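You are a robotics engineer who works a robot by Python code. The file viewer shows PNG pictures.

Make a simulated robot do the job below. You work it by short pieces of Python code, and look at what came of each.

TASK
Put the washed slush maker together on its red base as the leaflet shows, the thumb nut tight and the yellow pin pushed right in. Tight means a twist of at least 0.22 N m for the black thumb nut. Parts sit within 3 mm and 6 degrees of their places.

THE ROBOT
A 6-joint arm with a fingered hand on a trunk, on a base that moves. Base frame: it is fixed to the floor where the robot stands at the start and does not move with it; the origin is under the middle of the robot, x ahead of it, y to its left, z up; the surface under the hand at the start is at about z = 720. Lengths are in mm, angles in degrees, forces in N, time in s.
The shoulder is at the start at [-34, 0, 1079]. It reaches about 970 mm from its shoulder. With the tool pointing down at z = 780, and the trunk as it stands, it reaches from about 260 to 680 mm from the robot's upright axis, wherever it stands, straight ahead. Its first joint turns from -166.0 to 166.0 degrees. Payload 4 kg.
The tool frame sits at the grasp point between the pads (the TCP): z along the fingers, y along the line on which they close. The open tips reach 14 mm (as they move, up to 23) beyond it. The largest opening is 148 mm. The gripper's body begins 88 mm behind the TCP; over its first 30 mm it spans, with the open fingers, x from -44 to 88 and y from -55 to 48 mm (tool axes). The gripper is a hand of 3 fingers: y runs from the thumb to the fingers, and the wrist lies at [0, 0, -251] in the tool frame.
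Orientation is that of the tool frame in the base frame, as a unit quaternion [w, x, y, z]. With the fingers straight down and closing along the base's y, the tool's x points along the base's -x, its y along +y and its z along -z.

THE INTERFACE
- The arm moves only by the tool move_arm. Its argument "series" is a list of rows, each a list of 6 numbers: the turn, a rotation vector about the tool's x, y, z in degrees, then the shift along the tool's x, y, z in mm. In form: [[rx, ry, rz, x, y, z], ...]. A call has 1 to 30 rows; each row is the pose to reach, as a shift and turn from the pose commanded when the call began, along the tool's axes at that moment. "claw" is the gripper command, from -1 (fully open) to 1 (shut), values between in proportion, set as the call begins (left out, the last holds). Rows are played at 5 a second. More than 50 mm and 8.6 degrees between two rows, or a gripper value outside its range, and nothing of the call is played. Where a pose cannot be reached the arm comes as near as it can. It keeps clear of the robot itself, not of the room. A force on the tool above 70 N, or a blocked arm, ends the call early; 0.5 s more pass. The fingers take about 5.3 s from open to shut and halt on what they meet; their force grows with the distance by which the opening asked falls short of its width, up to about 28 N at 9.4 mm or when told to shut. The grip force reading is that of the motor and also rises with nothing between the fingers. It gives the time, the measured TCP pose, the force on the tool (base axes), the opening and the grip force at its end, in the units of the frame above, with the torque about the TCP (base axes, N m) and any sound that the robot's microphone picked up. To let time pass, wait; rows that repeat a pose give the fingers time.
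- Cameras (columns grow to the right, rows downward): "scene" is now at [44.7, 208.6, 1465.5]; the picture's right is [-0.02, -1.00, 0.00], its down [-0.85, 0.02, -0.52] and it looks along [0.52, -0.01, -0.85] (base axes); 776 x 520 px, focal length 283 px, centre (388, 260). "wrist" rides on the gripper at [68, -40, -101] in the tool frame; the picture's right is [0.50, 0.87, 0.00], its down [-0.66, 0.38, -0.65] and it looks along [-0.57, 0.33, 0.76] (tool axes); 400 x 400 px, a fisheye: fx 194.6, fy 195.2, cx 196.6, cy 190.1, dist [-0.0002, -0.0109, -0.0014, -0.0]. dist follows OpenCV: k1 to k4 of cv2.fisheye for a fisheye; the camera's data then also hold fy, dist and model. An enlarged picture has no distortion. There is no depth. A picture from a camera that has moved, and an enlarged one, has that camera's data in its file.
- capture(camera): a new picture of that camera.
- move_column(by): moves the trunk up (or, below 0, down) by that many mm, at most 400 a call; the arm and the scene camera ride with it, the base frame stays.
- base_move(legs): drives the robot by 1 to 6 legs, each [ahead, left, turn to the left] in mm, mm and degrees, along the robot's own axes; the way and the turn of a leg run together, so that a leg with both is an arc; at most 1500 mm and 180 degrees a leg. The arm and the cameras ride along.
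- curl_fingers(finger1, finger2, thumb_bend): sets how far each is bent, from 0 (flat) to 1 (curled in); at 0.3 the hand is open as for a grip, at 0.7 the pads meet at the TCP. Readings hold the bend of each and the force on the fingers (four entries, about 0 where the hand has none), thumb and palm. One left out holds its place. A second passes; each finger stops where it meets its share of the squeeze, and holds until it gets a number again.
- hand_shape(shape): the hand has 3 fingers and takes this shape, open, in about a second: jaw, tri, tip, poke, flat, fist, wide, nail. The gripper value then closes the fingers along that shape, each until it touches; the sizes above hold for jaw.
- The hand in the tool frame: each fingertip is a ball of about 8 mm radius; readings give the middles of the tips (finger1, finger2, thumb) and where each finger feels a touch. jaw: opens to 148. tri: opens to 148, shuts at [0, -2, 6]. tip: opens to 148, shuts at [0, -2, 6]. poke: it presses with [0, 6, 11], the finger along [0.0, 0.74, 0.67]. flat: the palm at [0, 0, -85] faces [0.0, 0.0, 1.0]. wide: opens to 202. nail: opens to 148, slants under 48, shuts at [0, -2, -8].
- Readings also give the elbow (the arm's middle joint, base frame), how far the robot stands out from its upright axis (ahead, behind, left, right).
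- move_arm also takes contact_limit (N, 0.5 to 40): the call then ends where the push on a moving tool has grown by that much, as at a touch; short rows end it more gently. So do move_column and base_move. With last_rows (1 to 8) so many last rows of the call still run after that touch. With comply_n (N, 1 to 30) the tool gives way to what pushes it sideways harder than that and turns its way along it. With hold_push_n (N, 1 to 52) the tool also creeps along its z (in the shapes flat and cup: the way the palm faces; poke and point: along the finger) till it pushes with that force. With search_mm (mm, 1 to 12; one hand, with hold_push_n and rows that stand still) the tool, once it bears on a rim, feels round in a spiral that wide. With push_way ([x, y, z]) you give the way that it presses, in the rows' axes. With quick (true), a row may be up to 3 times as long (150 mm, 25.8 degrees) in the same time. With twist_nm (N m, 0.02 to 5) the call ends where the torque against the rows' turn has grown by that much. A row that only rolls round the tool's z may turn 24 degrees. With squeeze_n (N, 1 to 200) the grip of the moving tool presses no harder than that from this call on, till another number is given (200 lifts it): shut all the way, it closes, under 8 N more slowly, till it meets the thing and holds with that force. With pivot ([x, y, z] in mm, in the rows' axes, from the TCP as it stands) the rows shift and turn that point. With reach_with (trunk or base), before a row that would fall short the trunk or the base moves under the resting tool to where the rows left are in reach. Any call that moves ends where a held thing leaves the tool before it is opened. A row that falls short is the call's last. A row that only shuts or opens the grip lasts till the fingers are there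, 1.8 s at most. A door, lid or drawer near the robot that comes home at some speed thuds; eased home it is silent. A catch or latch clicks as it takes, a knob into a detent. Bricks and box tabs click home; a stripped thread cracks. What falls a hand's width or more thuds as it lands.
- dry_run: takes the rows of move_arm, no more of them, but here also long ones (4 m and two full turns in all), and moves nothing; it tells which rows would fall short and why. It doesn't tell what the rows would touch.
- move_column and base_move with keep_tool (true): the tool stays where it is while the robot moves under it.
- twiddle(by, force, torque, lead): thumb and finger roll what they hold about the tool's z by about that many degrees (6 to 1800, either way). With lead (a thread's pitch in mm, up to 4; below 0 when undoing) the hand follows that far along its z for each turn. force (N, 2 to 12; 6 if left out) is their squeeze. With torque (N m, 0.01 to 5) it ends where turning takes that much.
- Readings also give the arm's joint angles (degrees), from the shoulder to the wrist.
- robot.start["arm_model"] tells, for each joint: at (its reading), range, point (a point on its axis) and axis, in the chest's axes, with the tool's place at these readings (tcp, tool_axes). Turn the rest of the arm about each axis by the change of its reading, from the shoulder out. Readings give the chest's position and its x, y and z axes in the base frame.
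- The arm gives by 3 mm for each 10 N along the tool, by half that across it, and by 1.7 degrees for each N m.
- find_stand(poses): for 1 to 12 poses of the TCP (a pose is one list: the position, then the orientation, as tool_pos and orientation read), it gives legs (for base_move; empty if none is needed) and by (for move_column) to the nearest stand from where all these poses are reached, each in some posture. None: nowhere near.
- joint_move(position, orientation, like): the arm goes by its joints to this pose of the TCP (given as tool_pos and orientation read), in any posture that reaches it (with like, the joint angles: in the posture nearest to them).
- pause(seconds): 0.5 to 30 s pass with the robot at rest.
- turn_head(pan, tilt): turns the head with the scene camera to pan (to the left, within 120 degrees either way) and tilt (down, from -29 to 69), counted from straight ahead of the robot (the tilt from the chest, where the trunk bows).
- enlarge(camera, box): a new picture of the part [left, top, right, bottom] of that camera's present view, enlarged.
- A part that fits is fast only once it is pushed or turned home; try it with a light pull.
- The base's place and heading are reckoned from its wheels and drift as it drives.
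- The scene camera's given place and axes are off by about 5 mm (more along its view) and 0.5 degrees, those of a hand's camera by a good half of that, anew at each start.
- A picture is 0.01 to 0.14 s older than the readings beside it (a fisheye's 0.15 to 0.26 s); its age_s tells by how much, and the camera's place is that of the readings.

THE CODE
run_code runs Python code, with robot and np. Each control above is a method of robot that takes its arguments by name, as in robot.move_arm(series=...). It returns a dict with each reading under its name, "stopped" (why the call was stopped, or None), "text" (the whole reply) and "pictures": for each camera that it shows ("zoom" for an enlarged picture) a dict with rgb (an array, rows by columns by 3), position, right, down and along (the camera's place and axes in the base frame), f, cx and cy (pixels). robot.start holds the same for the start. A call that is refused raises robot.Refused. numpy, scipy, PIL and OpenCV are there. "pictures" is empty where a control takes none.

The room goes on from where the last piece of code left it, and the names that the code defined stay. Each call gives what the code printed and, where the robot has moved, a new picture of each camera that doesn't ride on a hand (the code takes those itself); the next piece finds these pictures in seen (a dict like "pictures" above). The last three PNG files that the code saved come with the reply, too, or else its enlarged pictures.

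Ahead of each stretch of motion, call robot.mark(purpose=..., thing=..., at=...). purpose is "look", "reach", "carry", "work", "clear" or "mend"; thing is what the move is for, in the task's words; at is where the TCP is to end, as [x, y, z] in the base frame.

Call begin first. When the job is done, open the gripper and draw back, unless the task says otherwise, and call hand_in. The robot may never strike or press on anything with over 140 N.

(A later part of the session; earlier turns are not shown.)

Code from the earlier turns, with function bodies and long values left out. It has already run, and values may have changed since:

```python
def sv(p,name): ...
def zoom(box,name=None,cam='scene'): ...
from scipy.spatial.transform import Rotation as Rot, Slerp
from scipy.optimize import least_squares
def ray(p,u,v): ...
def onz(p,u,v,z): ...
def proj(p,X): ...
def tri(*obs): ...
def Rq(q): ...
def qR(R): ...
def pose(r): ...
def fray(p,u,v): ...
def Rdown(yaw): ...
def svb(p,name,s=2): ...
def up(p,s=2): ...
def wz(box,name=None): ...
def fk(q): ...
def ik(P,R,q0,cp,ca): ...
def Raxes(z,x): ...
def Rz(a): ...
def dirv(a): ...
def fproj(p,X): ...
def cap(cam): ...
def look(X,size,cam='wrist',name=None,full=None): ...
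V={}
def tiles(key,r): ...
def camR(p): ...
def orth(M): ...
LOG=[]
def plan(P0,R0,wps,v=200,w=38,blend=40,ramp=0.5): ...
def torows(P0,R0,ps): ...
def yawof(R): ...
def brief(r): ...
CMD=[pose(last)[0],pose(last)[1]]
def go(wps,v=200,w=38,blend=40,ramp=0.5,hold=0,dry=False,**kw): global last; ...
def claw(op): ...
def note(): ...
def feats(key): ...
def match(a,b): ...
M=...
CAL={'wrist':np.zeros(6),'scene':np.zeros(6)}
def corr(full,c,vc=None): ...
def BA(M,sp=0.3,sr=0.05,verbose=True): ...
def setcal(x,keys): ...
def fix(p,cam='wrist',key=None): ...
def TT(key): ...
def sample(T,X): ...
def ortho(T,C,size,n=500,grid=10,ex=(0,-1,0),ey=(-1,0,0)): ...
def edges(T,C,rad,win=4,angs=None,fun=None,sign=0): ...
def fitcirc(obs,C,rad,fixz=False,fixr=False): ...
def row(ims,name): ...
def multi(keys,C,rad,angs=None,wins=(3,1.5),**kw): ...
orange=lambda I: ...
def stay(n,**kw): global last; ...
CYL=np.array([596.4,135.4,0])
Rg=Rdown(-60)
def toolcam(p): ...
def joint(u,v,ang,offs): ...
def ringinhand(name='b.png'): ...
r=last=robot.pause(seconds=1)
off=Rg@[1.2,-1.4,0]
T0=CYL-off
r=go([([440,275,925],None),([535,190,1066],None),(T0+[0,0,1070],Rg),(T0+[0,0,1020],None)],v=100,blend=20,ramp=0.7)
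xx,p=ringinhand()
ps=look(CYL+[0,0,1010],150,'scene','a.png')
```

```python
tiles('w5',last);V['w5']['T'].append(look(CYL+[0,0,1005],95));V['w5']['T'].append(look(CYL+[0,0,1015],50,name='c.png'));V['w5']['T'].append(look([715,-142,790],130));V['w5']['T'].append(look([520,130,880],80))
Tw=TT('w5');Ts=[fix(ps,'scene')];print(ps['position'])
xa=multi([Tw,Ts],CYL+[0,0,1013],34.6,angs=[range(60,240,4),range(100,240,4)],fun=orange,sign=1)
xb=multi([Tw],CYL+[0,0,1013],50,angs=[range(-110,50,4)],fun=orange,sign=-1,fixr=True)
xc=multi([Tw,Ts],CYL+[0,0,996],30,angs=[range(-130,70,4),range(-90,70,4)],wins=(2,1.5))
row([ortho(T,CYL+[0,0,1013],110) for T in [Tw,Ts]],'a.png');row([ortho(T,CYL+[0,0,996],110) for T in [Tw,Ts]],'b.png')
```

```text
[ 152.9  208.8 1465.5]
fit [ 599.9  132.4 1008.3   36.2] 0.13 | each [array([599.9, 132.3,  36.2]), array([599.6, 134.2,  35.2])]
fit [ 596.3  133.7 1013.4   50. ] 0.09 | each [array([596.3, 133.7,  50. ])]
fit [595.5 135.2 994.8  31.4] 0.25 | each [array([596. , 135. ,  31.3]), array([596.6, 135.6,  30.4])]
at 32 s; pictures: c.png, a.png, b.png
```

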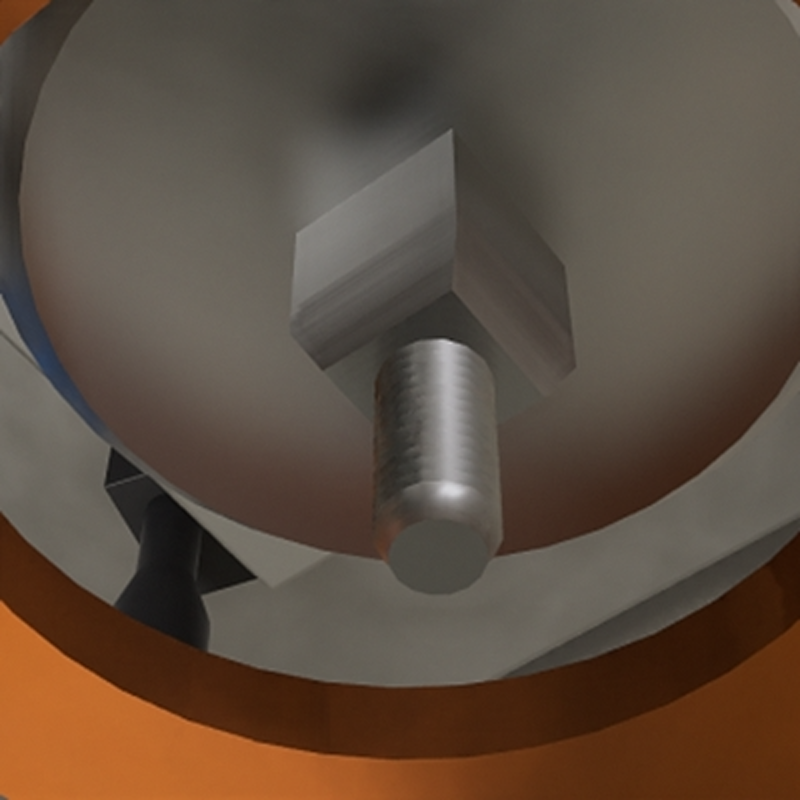

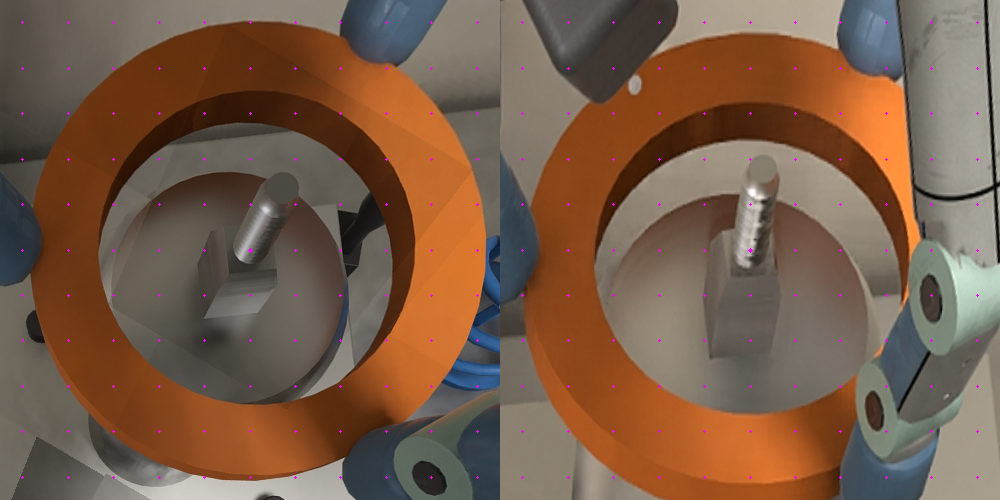

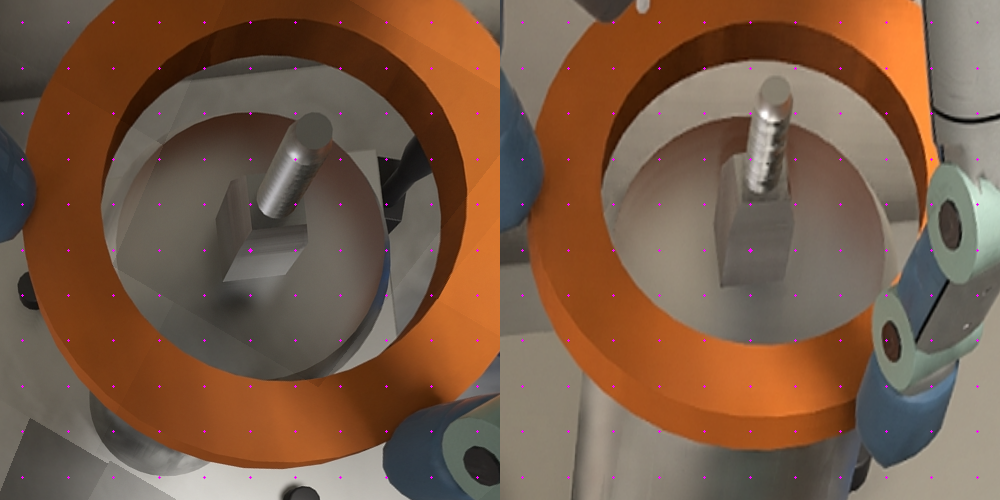

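```python
def o2w(C,size,u,v,n=500,ex=(0,-1,0),ey=(-1,0,0)): return np.array(C,float)+(u%n-n/2)*size/n*np.array(ex)+(v-n/2)*size/n*np.array(ey)
def tri2(*obs):
    A=np.zeros((3,3));b=np.zeros(3);rs=[]
    for T,X in obs:
        o=T[0]['position'];d=(X-o)/np.linalg.norm(X-o);M_=np.eye(3)-np.outer(d,d);A+=M_;b+=M_@o;rs.append((o,M_))
    X=np.linalg.solve(A,b);return X,np.array([np.linalg.norm(M_@(X-o)) for o,M_ in rs])
print('stud top',tri2((Tw,o2w(CYL+[0,0,996],110,313,131)),(Ts,o2w(CYL+[0,0,996],110,774,90))))
T1=CMD[0]+[0.7,1.0,0]
r=go([([T1[0],T1[1],1012],None),([T1[0],T1[1],956],None)],v=25,blend=3,ramp=0.2,contact_limit=3)
w=note();xx,p=ringinhand();svb(w,'c.png')
ps=look(CYL+[0,0,980],170,'scene','a.png')
```

```text
stud top (array([ 596.8,  135.7, 1030.5]), array([0.2, 0.2]))
t 35.4 P [600.7 134.5 955.6] yaw -60.3 z [0.003, -0.002, -1.0] F [0.1, -0.1, -0.6] T [0.0, 0.01, 0.01] open 94.2 gf 5.8 stop None
   tips [[47.1, 26.5, 6.7], [-46.9, 26.2, 6.2], [-0.2, -56.8, 5.7]] ff [5.1, 5.0, 0.0, 0.0, 5.2, 0.0] q [-15.1, 23.7, 0.0, 91.8, -3.2, 55.2, -12.9]
   > touch: [[41.2, 24.1, 6.9], [-43.4, 23.1, 6.9], [-0.9, -51.1, 6.2]]
   > joints allow a turn about the tool's z of: [180.0, -160.0]
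cam in tool (read) [  71.3  -41.  -102.1] (cmd) [  69.6  -40.1 -101.4]
fit [ 2.5 -2.2  6.9 50. ] 0.43 | each [array([ 2.5, -2.2, 50. ])]
at 35 s; pictures: scene, b.png, c.png, a.png
```

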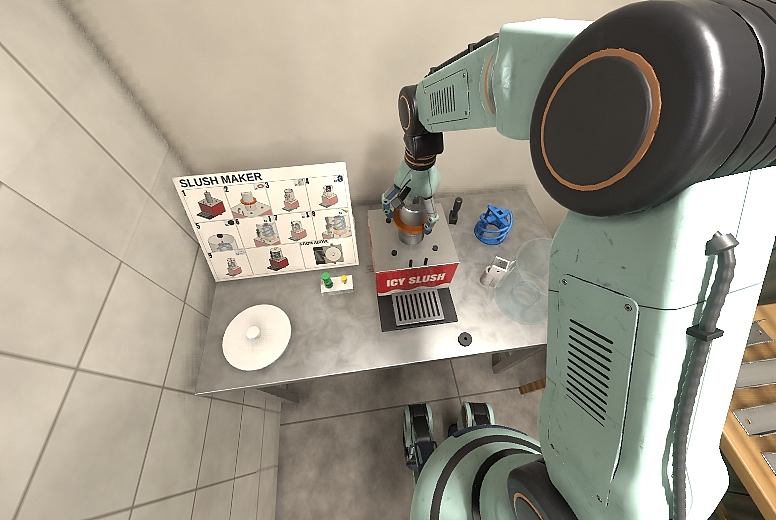

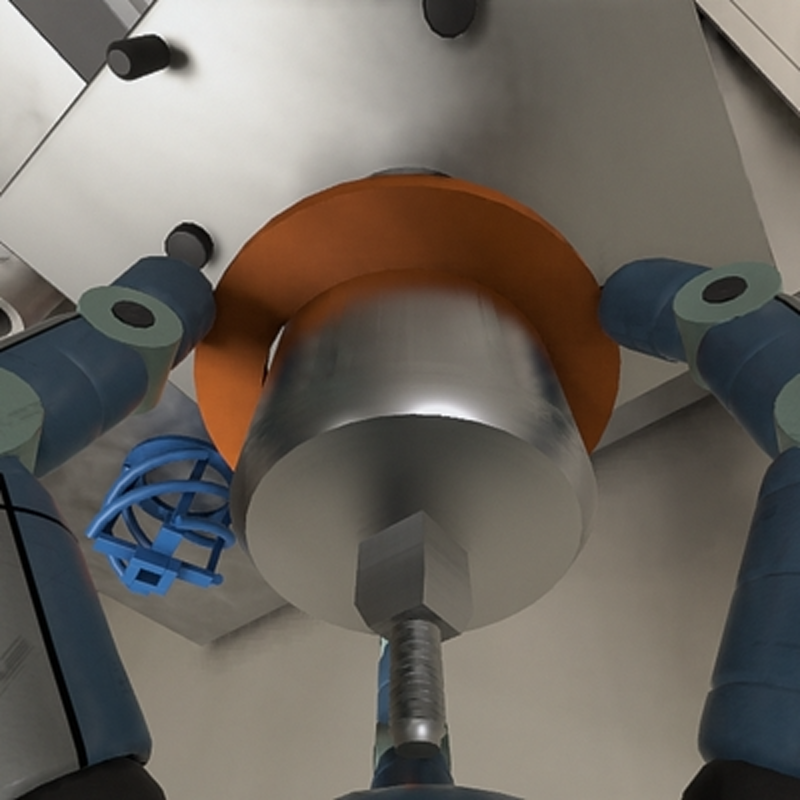

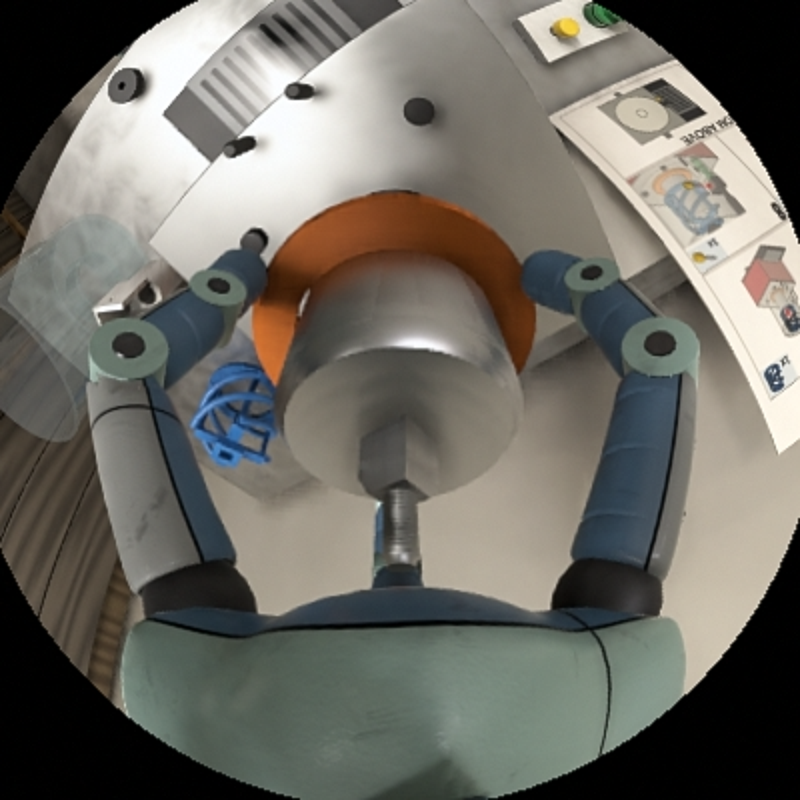

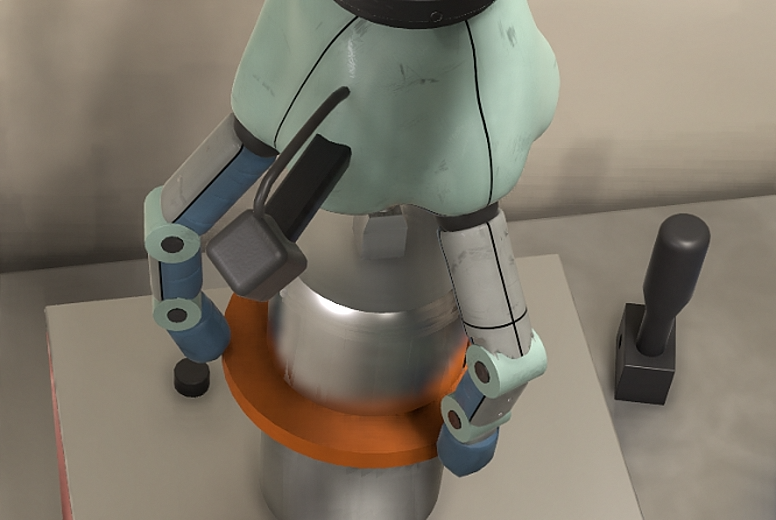

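```python
T1=CMD[0]+[0.3,0.6,0]
r=go([([T1[0],T1[1],948.5],None)],v=20,ramp=0.2,contact_limit=3)
robot.mark(purpose='clear',thing='orange seal ring',at=[599,135,1065])
r=stay(2,claw=claw(118))
r=go([([T1[0],T1[1],1065],None)],v=180)
w=note();svb(w,'c.png');ps=look(CYL+[0,0,900],170,'scene','a.png')
```

```text
t 36.4 P [599.5 135.9 947.9] yaw -60.2 z [0.003, -0.002, -1.0] F [-1.3, 0.6, -0.5] T [-0.01, 0.01, 0.0] open 94.2 gf 5.9 stop None
   tips [[47.1, 26.5, 6.7], [-46.9, 26.2, 6.2], [-0.2, -56.8, 5.7]] ff [5.2, 5.1, 0.0, 0.0, 5.2, 0.0] q [-15.1, 24.3, 0.0, 92.2, -3.3, 54.2, -12.9]
   > touch: [[41.8, 24.0, 7.6], [-43.6, 22.6, 6.6], [-0.9, -50.4, 6.2]]
   > joints allow a turn about the tool's z of: [180.0, -160.0]
t 37.8 P [599.5 135.9 948.1] yaw -60.2 z [0.003, -0.002, -1.0] F [0.0, 1.1, -0.9] T [-0.02, -0.01, -0.01] open 117.0 gf 0.0 stop None
   tips [[58.6, 33.0, 5.6], [-58.7, 33.1, 5.6], [0.1, -67.1, 6.0]] ff [0.0, 0.1, 0.1, 0.1, 0.0, 0.0] q [-15.1, 24.3, 0.0, 92.2, -3.3, 54.2, -12.9]
   > mean force: [0.2, 0.02, 0.04]
   > joints allow a turn about the tool's z of: [180.0, -160.0]
t 39.4 P [ 598.   136.7 1065.2] yaw -60.2 z [0.003, -0.002, -1.0] F [1.3, -0.3, -0.1] T [0.0, -0.02, -0.02] open 117.0 gf 0.1 stop None
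   tips [[58.6, 33.0, 5.6], [-58.7, 33.1, 5.6], [0.1, -67.1, 6.0]] ff [0.0, 0.0, 0.0, 0.1, 0.0, 0.1] q [-15.9, 17.5, 0.0, 82.9, -2.9, 70.3, -13.1]
   > joints allow a turn about the tool's z of: [180.0, -160.0]
cam in tool (read) [  68.5  -39.8 -102.6] (cmd) [  69.6  -40.8 -102.5]
at 39 s; pictures: scene, c.png, a.png
```

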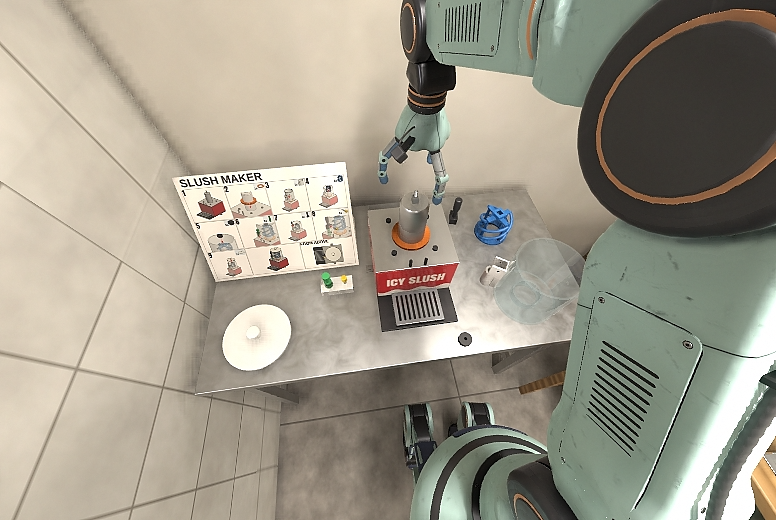

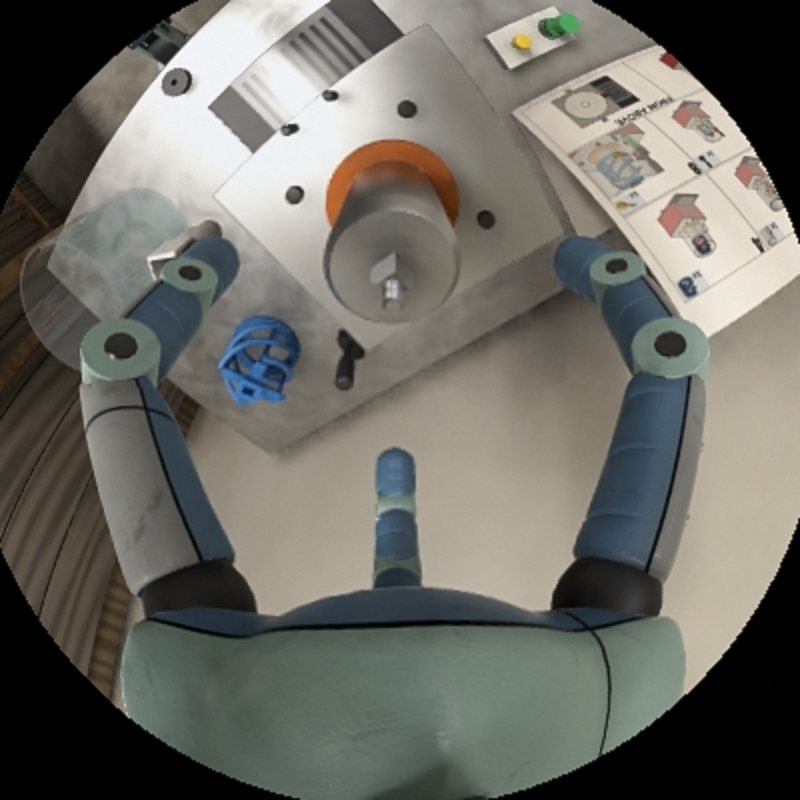

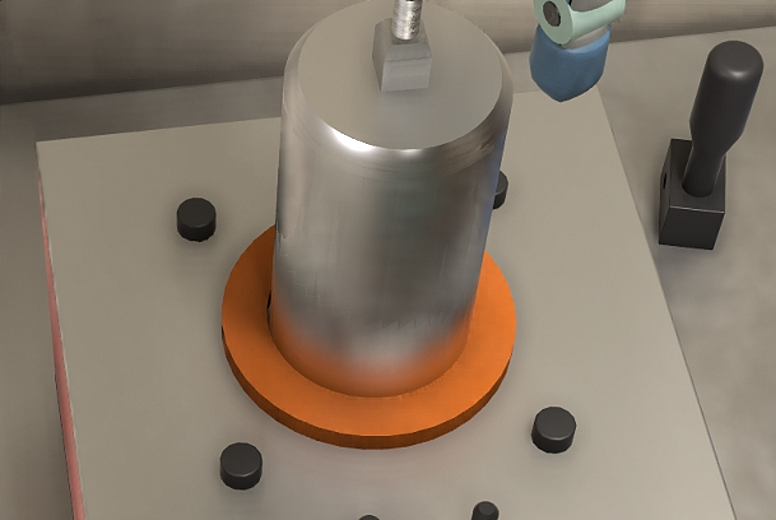

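```python
tiles('w6',last)
for X,s in [(CYL+[0,0,1005],80),([505,125,885],90),([715,-142,790],150),([760,-22,770],150),([481,-195,820],260),([525,-95,790],140)]: V['w6']['T'].append(look(X,s,full=w))
def addview(k):
    global M
    feats(k)
    for a in V:
        if a!=k and 'D' in V[a]:
            m=match(a,k);M+=m;print(a,k,len(m),end='; ')
for k in ['w4','w5','w6']: addview(k)
x,keys=BA(M,0.6,0.15);setcal(x,keys)
camG=np.mean([l[3].T@(l[4]-l[2]) for l in LOG],0);Rct=orth(np.mean([l[3].T@l[5] for l in LOG],0))
camT=camG+Rct@CAL['wrist'][:3];RcT=Rct@Rot.from_rotvec(np.radians(CAL['wrist'][3:])).as_matrix();print(camG,camT)
multi(['w6',[fix(ps,'scene')]],CYL+[0,0,880],50,angs=[list(range(50,100,4))+list(range(200,250,4)),list(range(40,100,4))+list(range(250,310,4))],fun=orange,sign=-1)
multi(['s1','w1','w6'],[597,135,996],30,angs=[range(0,360,5),range(100,400,5),range(0,360,5)])
row([ortho(TT(k),[480,-195,880],240) for k in ['s1','w1','w6']],'a.png')
row([ortho(TT(k),[480,-195,720],240) for k in ['s1','w1','w6']],'b.png')
row([ortho(TT(k),[530,-100,826],80) for k in ['s1','w1','w5']],'c.png')
```

```text
w1 w4 21; s1 w4 6; w2 w4 23; w3 w4 54; w1 w5 90; s1 w5 87; w2 w5 158; w3 w5 33; w4 w5 5; w1 w6 86; s1 w6 91; w2 w6 153; w3 w6 38; w4 w6 7; w5 w6 605; med 0.000253241171113993 inl 0.7224456958970233
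wrist [-1.72, 3.42, -3.98, 0.03, 0.1, 0.3] +- [0.86, 1.39, 1.5, 0.1, 0.13, 0.1]
scene [0.89, -2.1, -7.17, 0.24, 0.26, 0.24]
s1 [-0.03, -0.01, 0.1, -0.01, -0.02, -0.03]
w1 [0.01, 0.09, 0.41, -0.07, -0.01, -0.16]
w2 [0.07, 0.26, 0.33, -0.29, 0.06, 0.19]
w3 [-0.34, -0.9, -0.24, 0.05, -0.22, -0.06]
w4 [0.08, 0.65, 0.82, 0.11, -0.15, 0.08]
w5 [-0.28, 0.33, 1.76, 0.06, 0.14, -0.03]
w6 [0.2, -0.44, -2.61, 0.1, -0.05, -0.07]
[  69.5  -39.9 -101.7] [  68.7  -41.4 -106.9]
fit [596.7 136.2 881.8  50. ] 0.1 | each [array([597.1, 136. ,  50.1]), array([596.5, 136.4,  50.1])]
fit [597.6 135.  998.9  30.2] 0.15 | each [array([597.7, 135. ,  30.1]), array([597.7, 134.7,  30.2]), array([597.5, 135.1,  30.2])]
at 39 s; pictures: a.png, b.png, c.png
```

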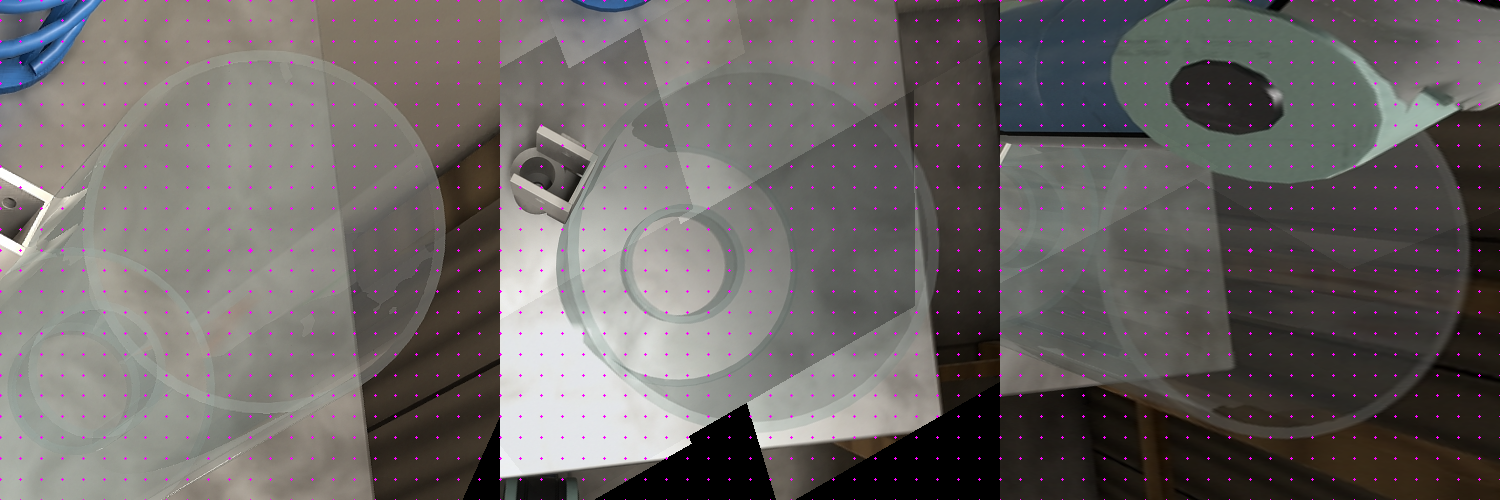

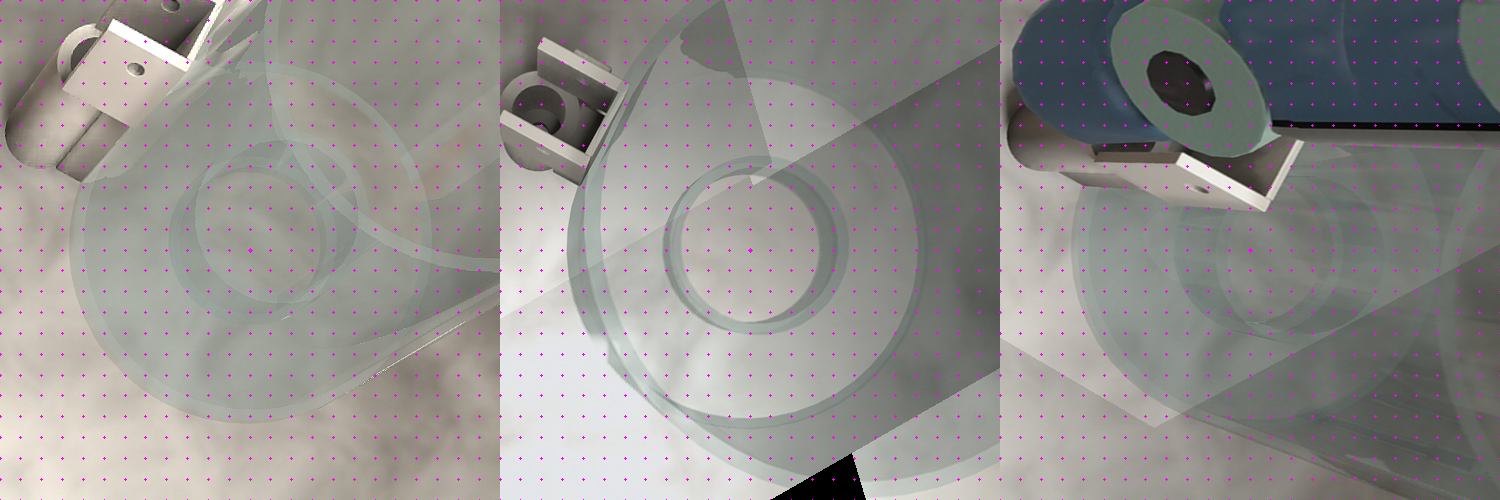

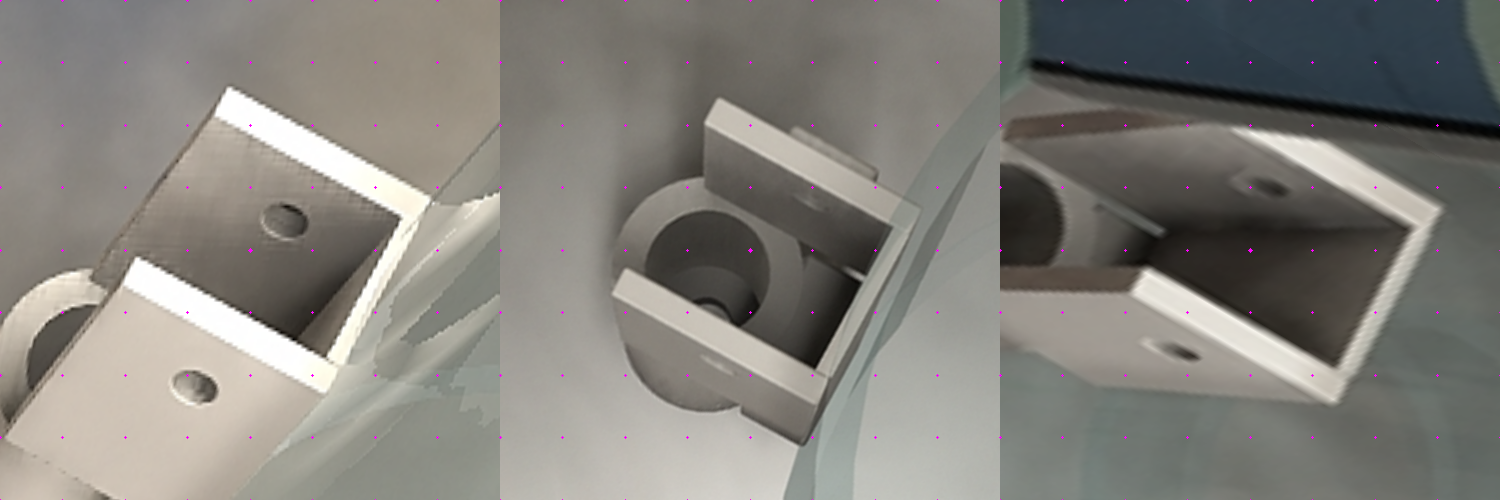

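```python
def BA(M,sp=0.6,sr=0.15,verbose=True):
    keys=sorted({m[0] for m in M}|{m[2] for m in M});ia=np.array([keys.index(m[0]) for m in M]);ib=np.array([keys.index(m[2]) for m in M])
    DA=np.array([m[1] for m in M]);DB=np.array([m[3] for m in M])
    def epi(x):
        c={'wrist':x[:6],'scene':x[6:12]};cs=[corr(V[k]['full'],c[V[k]['cam']],x[12+6*i:18+6*i]) for i,k in enumerate(keys)]
        O=np.array([a for a,b in cs]);Rr=np.array([b for a,b in cs])
        da=np.einsum('nij,nj->ni',Rr[ia],DA);db=np.einsum('nij,nj->ni',Rr[ib],DB);t=O[ib]-O[ia]
        return (t*np.cross(da,db)).sum(1)/np.hypot(np.linalg.norm(np.cross(t,da),axis=1),np.linalg.norm(np.cross(t,db),axis=1))
    sig=np.r_[[.6]*3,[.3]*3,[5]*3,[.5]*3,np.tile([sp]*3+[sr]*3,len(keys))];x0=np.zeros(len(sig));x0[:3]=Rct.T@(np.array([68,-40.6,-102.4])-camG);x=x0.copy()
    for s in [0.005,0.002,0.0007]:
        def f(x):
            e=epi(x)/s;return np.r_[np.sign(e)*np.sqrt(np.log1p(e*e)),(x-x0)/sig]
        so=least_squares(f,x);x=so.x
    e=epi(x)
    if verbose:
        print('med',np.median(np.abs(e)),'inl',(np.abs(e)<0.001).mean());print('wrist',x[:6].round(2).tolist(),'scene',x[6:12].round(2).tolist())
        for i,k in enumerate(keys): print(k,x[12+6*i:18+6*i].round(2).tolist())
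    return x,keys
x,keys=BA(M);setcal(x,keys)
camT=camG+Rct@CAL['wrist'][:3];RcT=Rct@Rot.from_rotvec(np.radians(CAL['wrist'][3:])).as_matrix();print(camG,camT)
multi(['s1','w1','w6'],[597,135,996],30,angs=[range(0,360,5),range(100,400,5),range(0,360,5)])
xrim=multi(['s1','w1','w6'],[480,-194.5,892],85,angs=[range(-100,60,4),range(-60,40,4),range(160,300,4)],wins=(2.5,1.5))
row([ortho(TT(k),xrim[:3],200) for k in ['s1','w1','w6']],'a.png')
row([ortho(TT(k),[505,125,899],80) for k in ['s1','w1','w6']],'b.png')
row([ortho(TT(k),[530,-100,826],80) for k in ['s1','w1','w5']],'c.png')
```

```text
med 0.0002617022959574456 inl 0.7216411906677394
wrist [-1.53, 1.03, -0.04, 0.06, 0.07, 0.32] scene [0.83, -0.65, -2.98, 0.22, 0.27, 0.28]
s1 [-0.01, -0.01, 0.04, -0.01, -0.02, -0.03]
w1 [0.08, -0.27, 0.56, -0.07, -0.02, -0.19]
w2 [0.14, 0.07, 0.23, -0.27, 0.04, 0.18]
w3 [-0.11, -0.67, -0.26, 0.05, -0.23, -0.04]
w4 [-0.17, 0.78, 0.45, 0.11, -0.03, 0.13]
w5 [-0.22, 0.42, 1.61, 0.07, 0.1, -0.05]
w6 [0.3, -0.32, -2.63, 0.1, -0.08, -0.09]
[  69.5  -39.9 -101.7] [  68.1  -40.8 -102.4]
fit [597.3 135.1 995.6  30. ] 0.19 | each [array([597.3, 135. ,  30.1]), array([597.1, 135.2,  30.1]), array([597.8, 135.2,  30. ])]
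fit [ 481.6 -190.7  894.2   83. ] 0.33 | each [array([ 481.2, -190.3,   83.3]), array([ 482.4, -190.9,   82.3]), array([ 482.2, -190.2,   83.7])]
at 39 s; pictures: a.png, b.png, c.png
```

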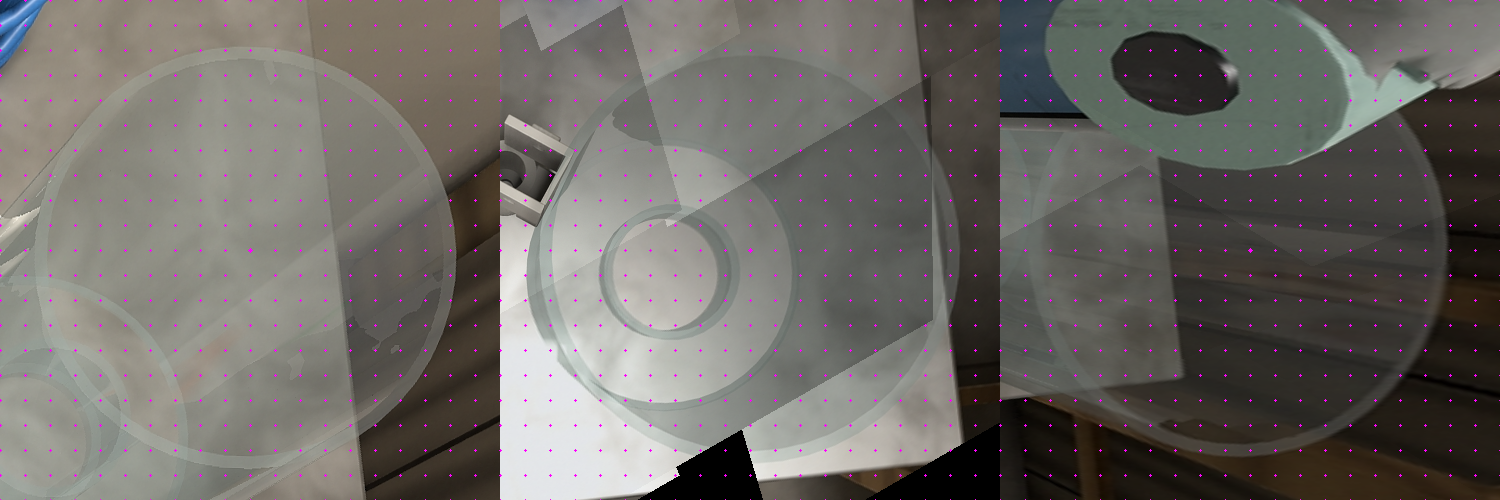

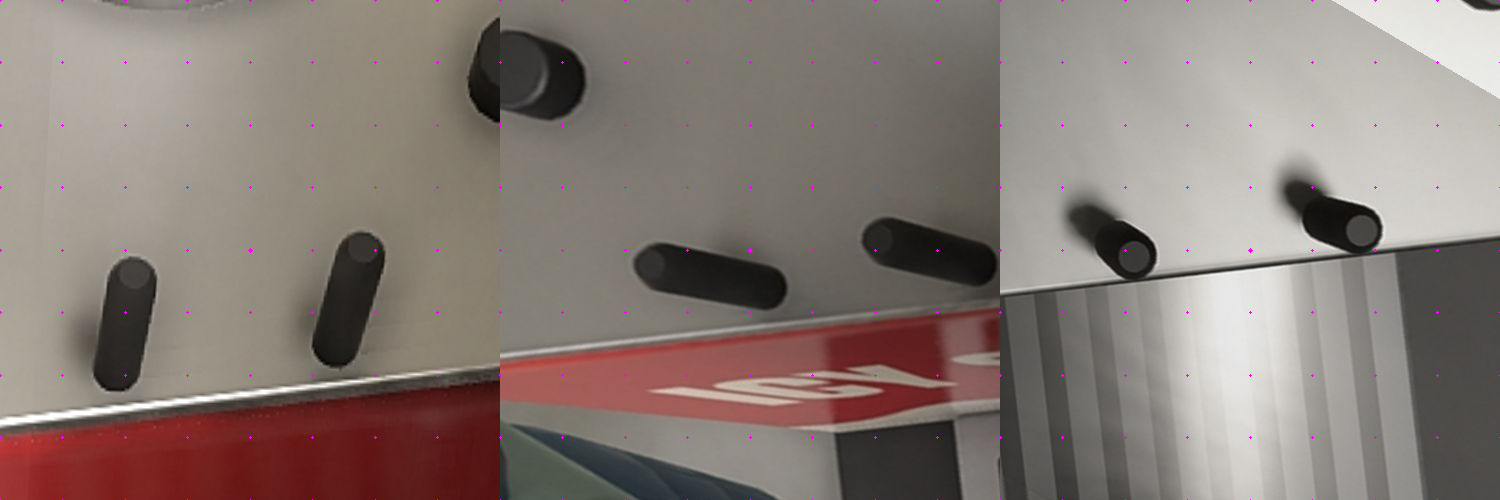

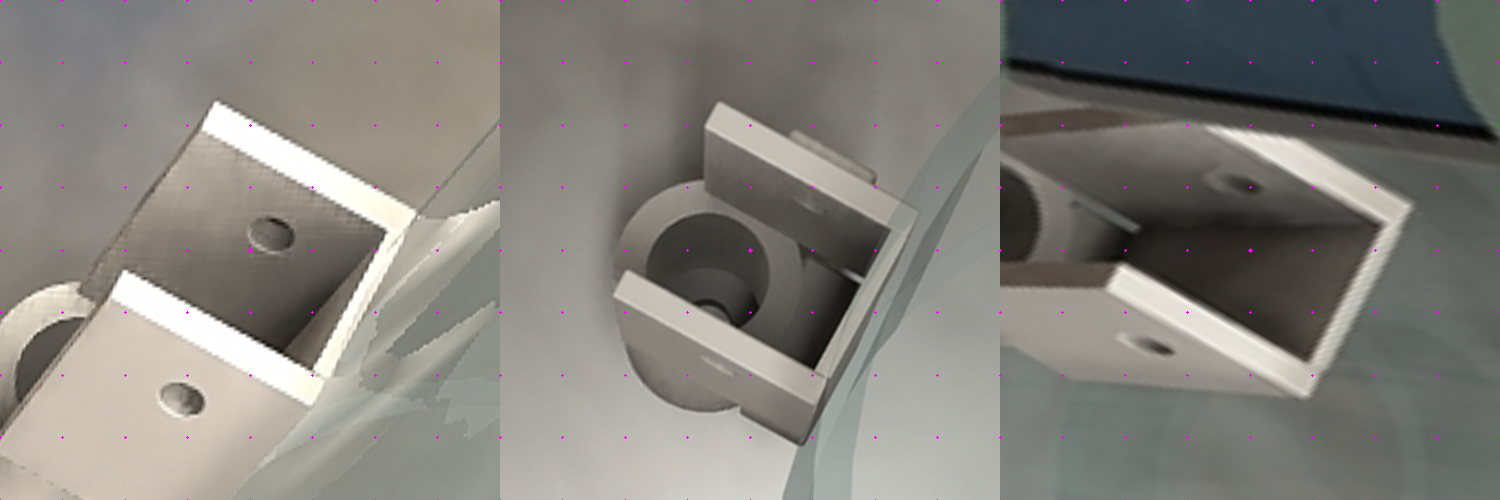

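```python
robot.mark(purpose='reach',thing='clear bowl',at=[480.4,-192,865])
r=go([([540,-30,1045],Rdown(-92)),([480.4,-192,960],Rdown(-120)),([480.4,-192,925],None)],claw=claw(104),blend=30)
w=note();svb(w,'c.png');tiles('w7',last)
for X,s in [([530,-100,800],110),([480,-192,730],200),([715,-142,790],150)]: V['w7']['T'].append(look(X,s,full=w))
T7=TT('w7')
row([ortho(T7,[480.4,-192,891],200),ortho(T7,[480.4,-192,722],200),ortho(T7,[530,-100,826],80)],'a.png')
```

```text
t 42.5 P [ 480.8 -194.5  925.1] yaw -120.1 z [0.0, -0.004, -1.0] F [0.1, -0.1, 0.4] T [0.0, 0.0, 0.02] open 102.4 gf 0.0 stop None
   tips [[51.4, 30.1, 6.3], [-51.1, 29.6, 5.9], [-0.9, -59.7, 6.2]] ff [0.1, 0.0, 0.1, 0.0, 0.0, 0.0] q [26.8, 15.6, 0.0, 113.5, 6.1, 42.4, -0.8]
   > joints allow a turn about the tool's z of: [170.0, -170.0]
cam in tool (read) [  68.8  -40.8 -100.9] (cmd) [  67.3  -39.3 -100.6]
at 42 s; pictures: scene, c.png, a.png
```

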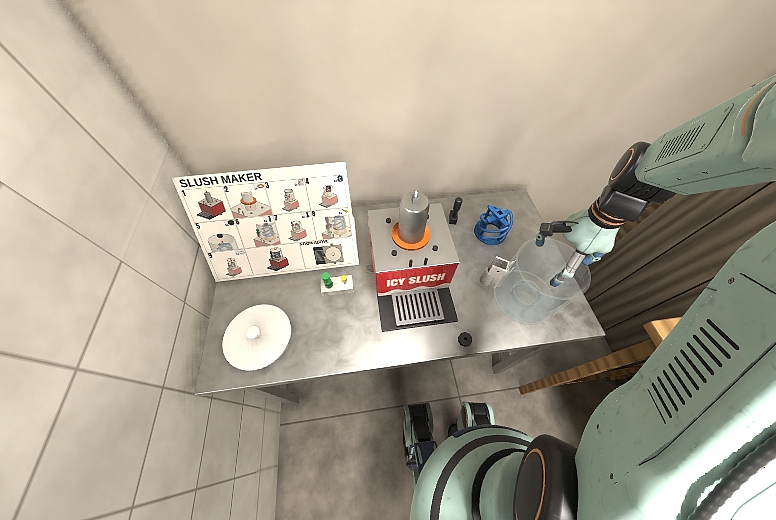

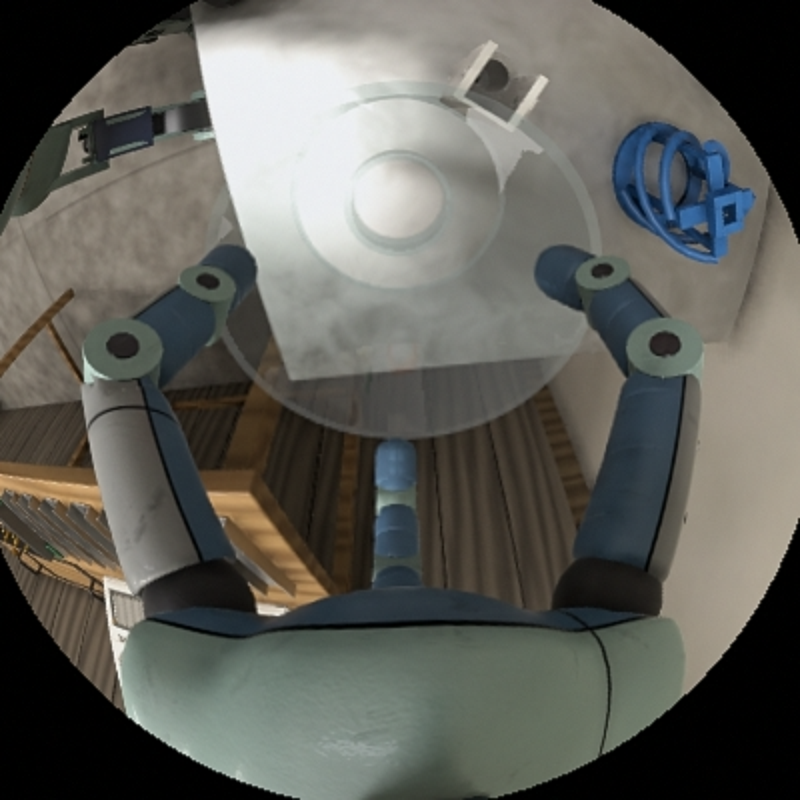

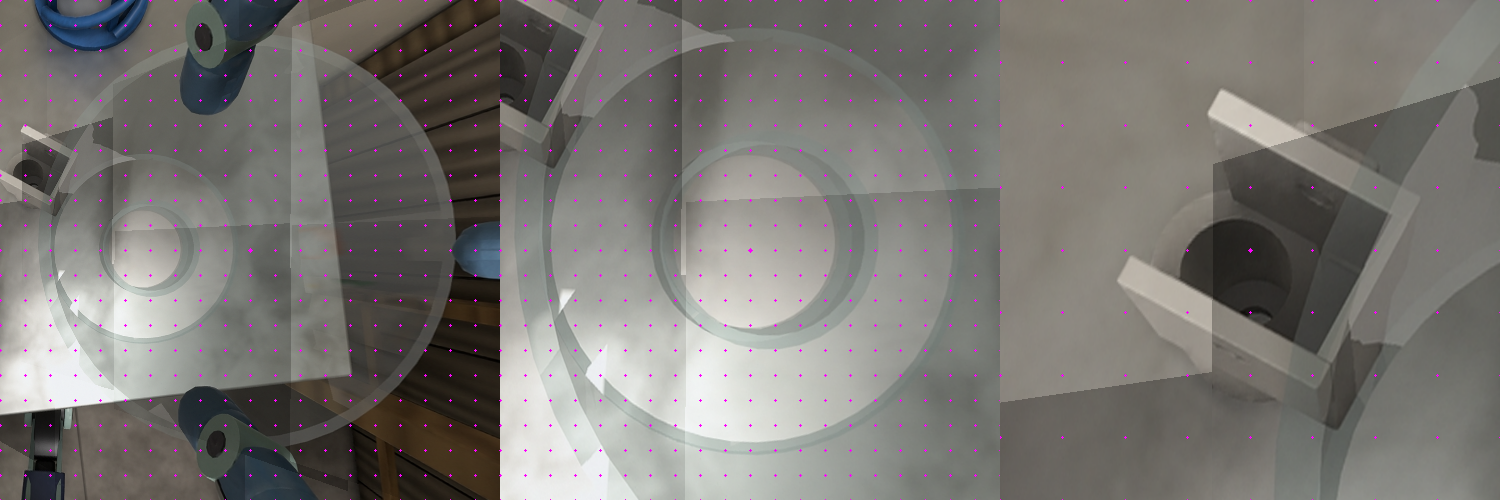

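```python
r=go([([483.2,-190,905],None),([483.2,-190,860],None)],v=120,blend=10,claw=claw(110))
r=stay(3,claw=claw(134),squeeze_n=200)
w=note();svb(w,'c.png')
```

```text
t 44.0 P [ 482.6 -191.1  860.2] yaw -120.0 z [0.0, -0.004, -1.0] F [0.4, 0.7, -0.1] T [0.04, 0.0, 0.02] open 108.4 gf 0.0 stop None
   tips [[54.5, 30.7, 6.3], [-54.4, 30.8, 5.7], [-0.6, -62.2, 5.0]] ff [0.0, 0.0, 0.0, 0.0, 0.1, 0.0] q [25.7, 22.8, 0.0, 115.0, 7.0, 33.6, -1.0]
   > joints allow a turn about the tool's z of: [170.0, -170.0]
t 45.7 P [ 482.8 -191.4  860.4] yaw -120.0 z [0.001, -0.006, -1.0] F [0.3, -1.2, 0.4] T [-0.12, -0.14, -0.01] open 128.6 gf 0.1 stop None
   tips [[61.0, 33.4, 6.9], [-60.8, 34.6, 7.0], [0.1, -70.6, 7.4]] ff [12.6, 10.7, 0.0, 0.1, 16.2, 0.0] q [25.6, 22.7, 0.0, 115.2, 6.9, 33.4, -0.9]
   > mean force: [0.02, -0.93, 0.12]
   > touch: [[70.2, 39.9, -15.0], [-69.9, 40.4, -13.7], [1.4, -79.8, -15.2]]
   > joints allow a turn about the tool's z of: [170.0, -170.0]
cam in tool (read) [  69.6  -39.7 -101.8] (cmd) [  68.7  -39.8 -101.7]
at 46 s; pictures: scene, c.png
```

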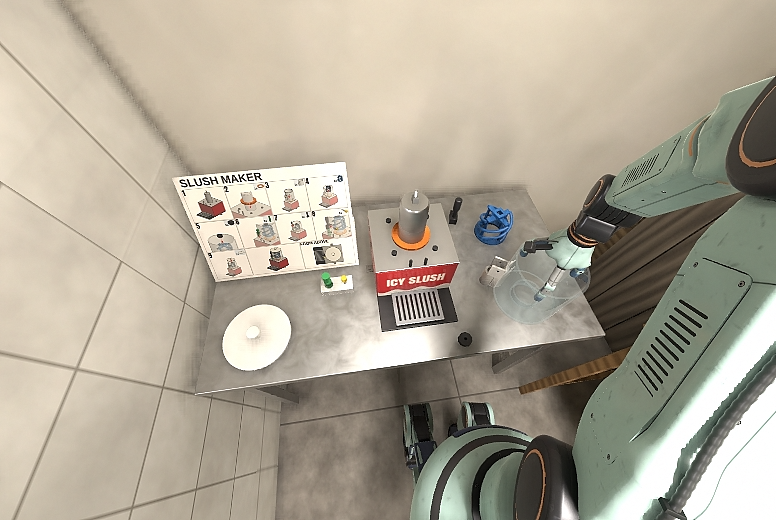

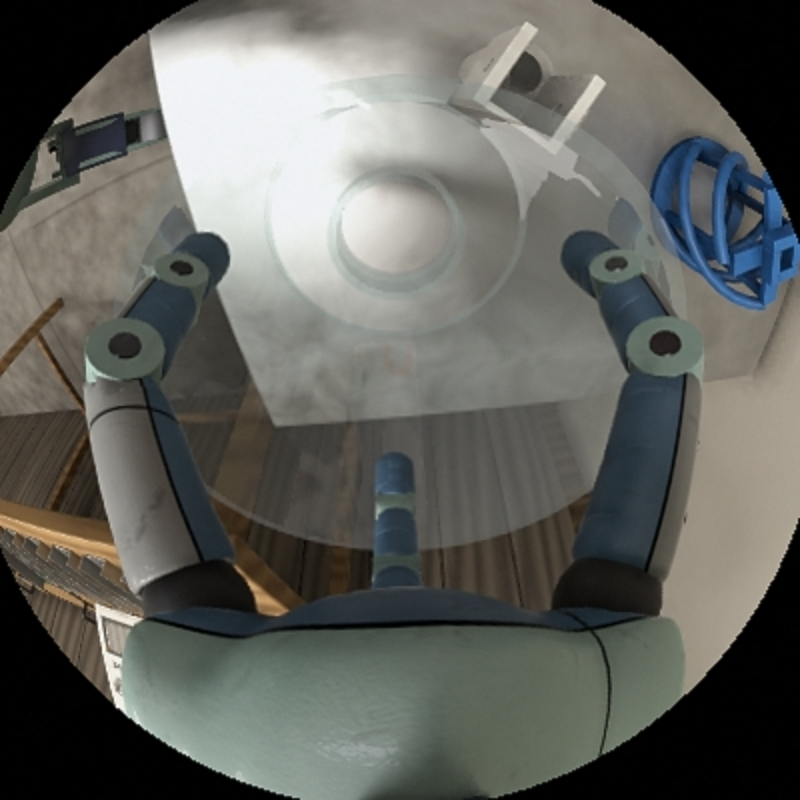

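```python
def toolzoom(box): return toolcam(up(zoom(box,None,'wrist')))
SB=[215,0,315,100]
pa=toolzoom(SB)
robot.mark(purpose='carry',thing='clear bowl',at=[597,135,1020])
r=stay(1,claw=claw(140))
pb=toolzoom(SB)
r=go([(CMD[0]+[0,0,14],None)],v=35,ramp=0.3,hold=3)
pc=toolzoom(SB)
def tortho(p,C,size,n=500): return ortho([p] if isinstance(p,dict) else p,C,size,n,ex=(1,0,0),ey=(0,1,0))
row([tortho(p,[103,0,34],70) for p in (pa,pb,pc)],'a.png')
```

```text
t 51.2 P [ 483.9 -190.7  861.8] yaw -120.2 z [0.005, -0.004, -1.0] F [1.4, -0.9, -1.0] T [-0.04, -0.22, -0.04] open 136.9 gf 0.1 stop None
   tips [[62.6, 36.1, 8.5], [-64.6, 34.8, 8.7], [-0.5, -70.4, 7.8]] ff [29.2, 32.3, 0.0, 0.1, 38.3, 0.1] q [25.7, 22.7, 0.0, 115.2, 7.3, 33.4, -1.3]
   > mean force: [-0.43, 0.17, 0.22]
   > touch: [[69.9, 40.0, -14.2], [-69.8, 39.9, -14.1], [0.9, -80.0, -14.8]]
   > joints allow a turn about the tool's z of: [170.0, -170.0]
t 53.1 P [ 482.8 -192.4  872.6] yaw -120.0 z [0.0, -0.004, -1.0] F [-0.1, 0.3, -4.8] T [-0.05, 0.06, 0.02] open 141.1 gf 0.1 stop None
   tips [[64.4, 34.5, 8.0], [-63.4, 35.2, 7.8], [0.3, -72.7, 7.6]] ff [30.5, 28.7, 0.1, 0.0, 43.3, 0.0] q [25.8, 21.4, 0.0, 114.9, 6.6, 35.2, -0.7]
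   > mean force: [-0.23, -0.15, -5.26]
   > touch: [[69.5, 38.3, -14.7], [-67.2, 43.3, 7.0], [1.1, -81.5, -14.4]]
   > joints allow a turn about the tool's z of: [170.0, -170.0]
at 53 s; pictures: scene, a.png
```

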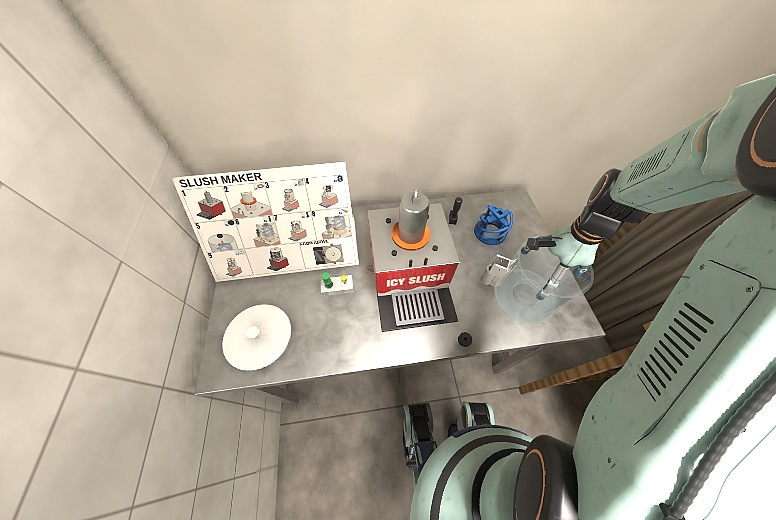

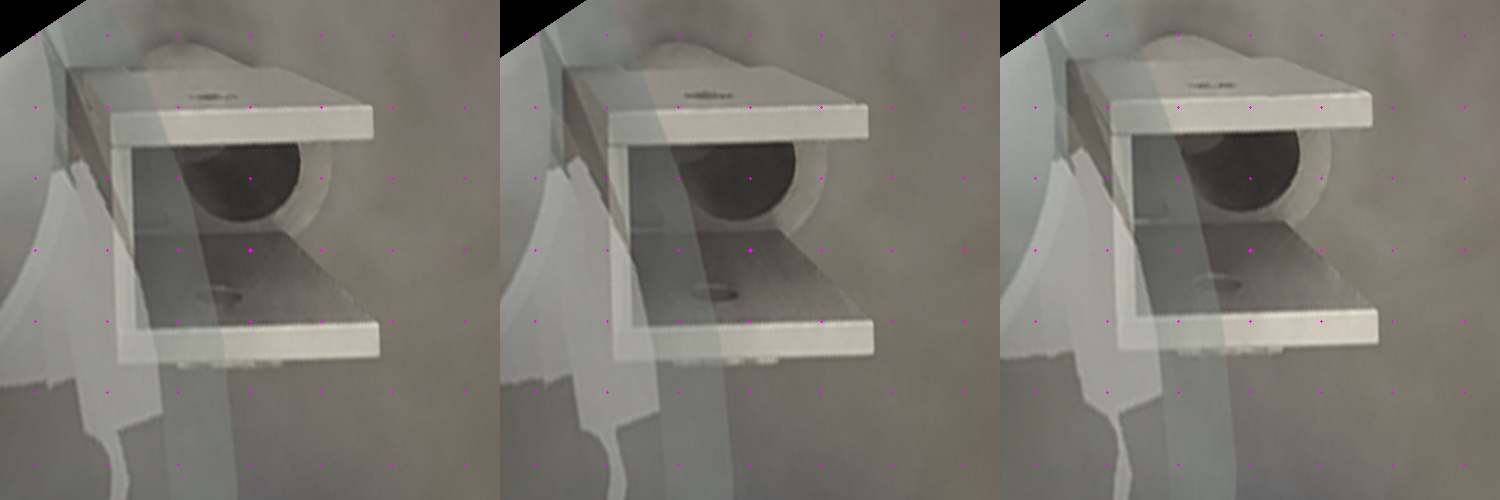

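```python
CYL=np.array([597.0,135.2,0])
r=go([([486,-185,930],Rdown(-115)),([495,-160,1060],Rdown(-75)),([555,0,1192],Rdown(-22)),(CYL+[0,0,1194],Rdown(4.7)),(CYL+[0,0,1180],None)],v=150,blend=20,ramp=0.7)
w=note();svb(w,'c.png');tiles('w8',last)
pd=toolzoom(SB);pe=toolzoom([150,65,250,165]);sv(pe,'b.png')
ps=look(CYL+[0,0,1060],330,'scene','a.png')
```

```text
t 58.4 P [ 596.8  134.3 1177.2] yaw 4.6 z [0.006, -0.004, -1.0] F [-0.1, -0.5, -5.9] T [-0.02, -0.14, 0.03] open 141.8 gf 0.0 stop None
   tips [[64.7, 37.0, 7.8], [-62.9, 37.2, 8.3], [-0.4, -69.1, 8.3]] ff [27.6, 32.7, 0.1, 0.0, 41.3, 0.0] q [-16.4, 15.6, 0.0, 67.2, -3.0, 87.8, -78.0]
   > touch: [[68.0, 43.8, 6.3], [-68.7, 41.4, -14.1], [0.9, -79.3, -13.2]]
   > joints allow a turn about the tool's z of: [250.0, -90.0]
cam in tool (read) [  69.1  -38.9 -101.6] (cmd) [ 70.  -39.2 -98.6]
at 59 s; pictures: scene, c.png, b.png, a.png
```

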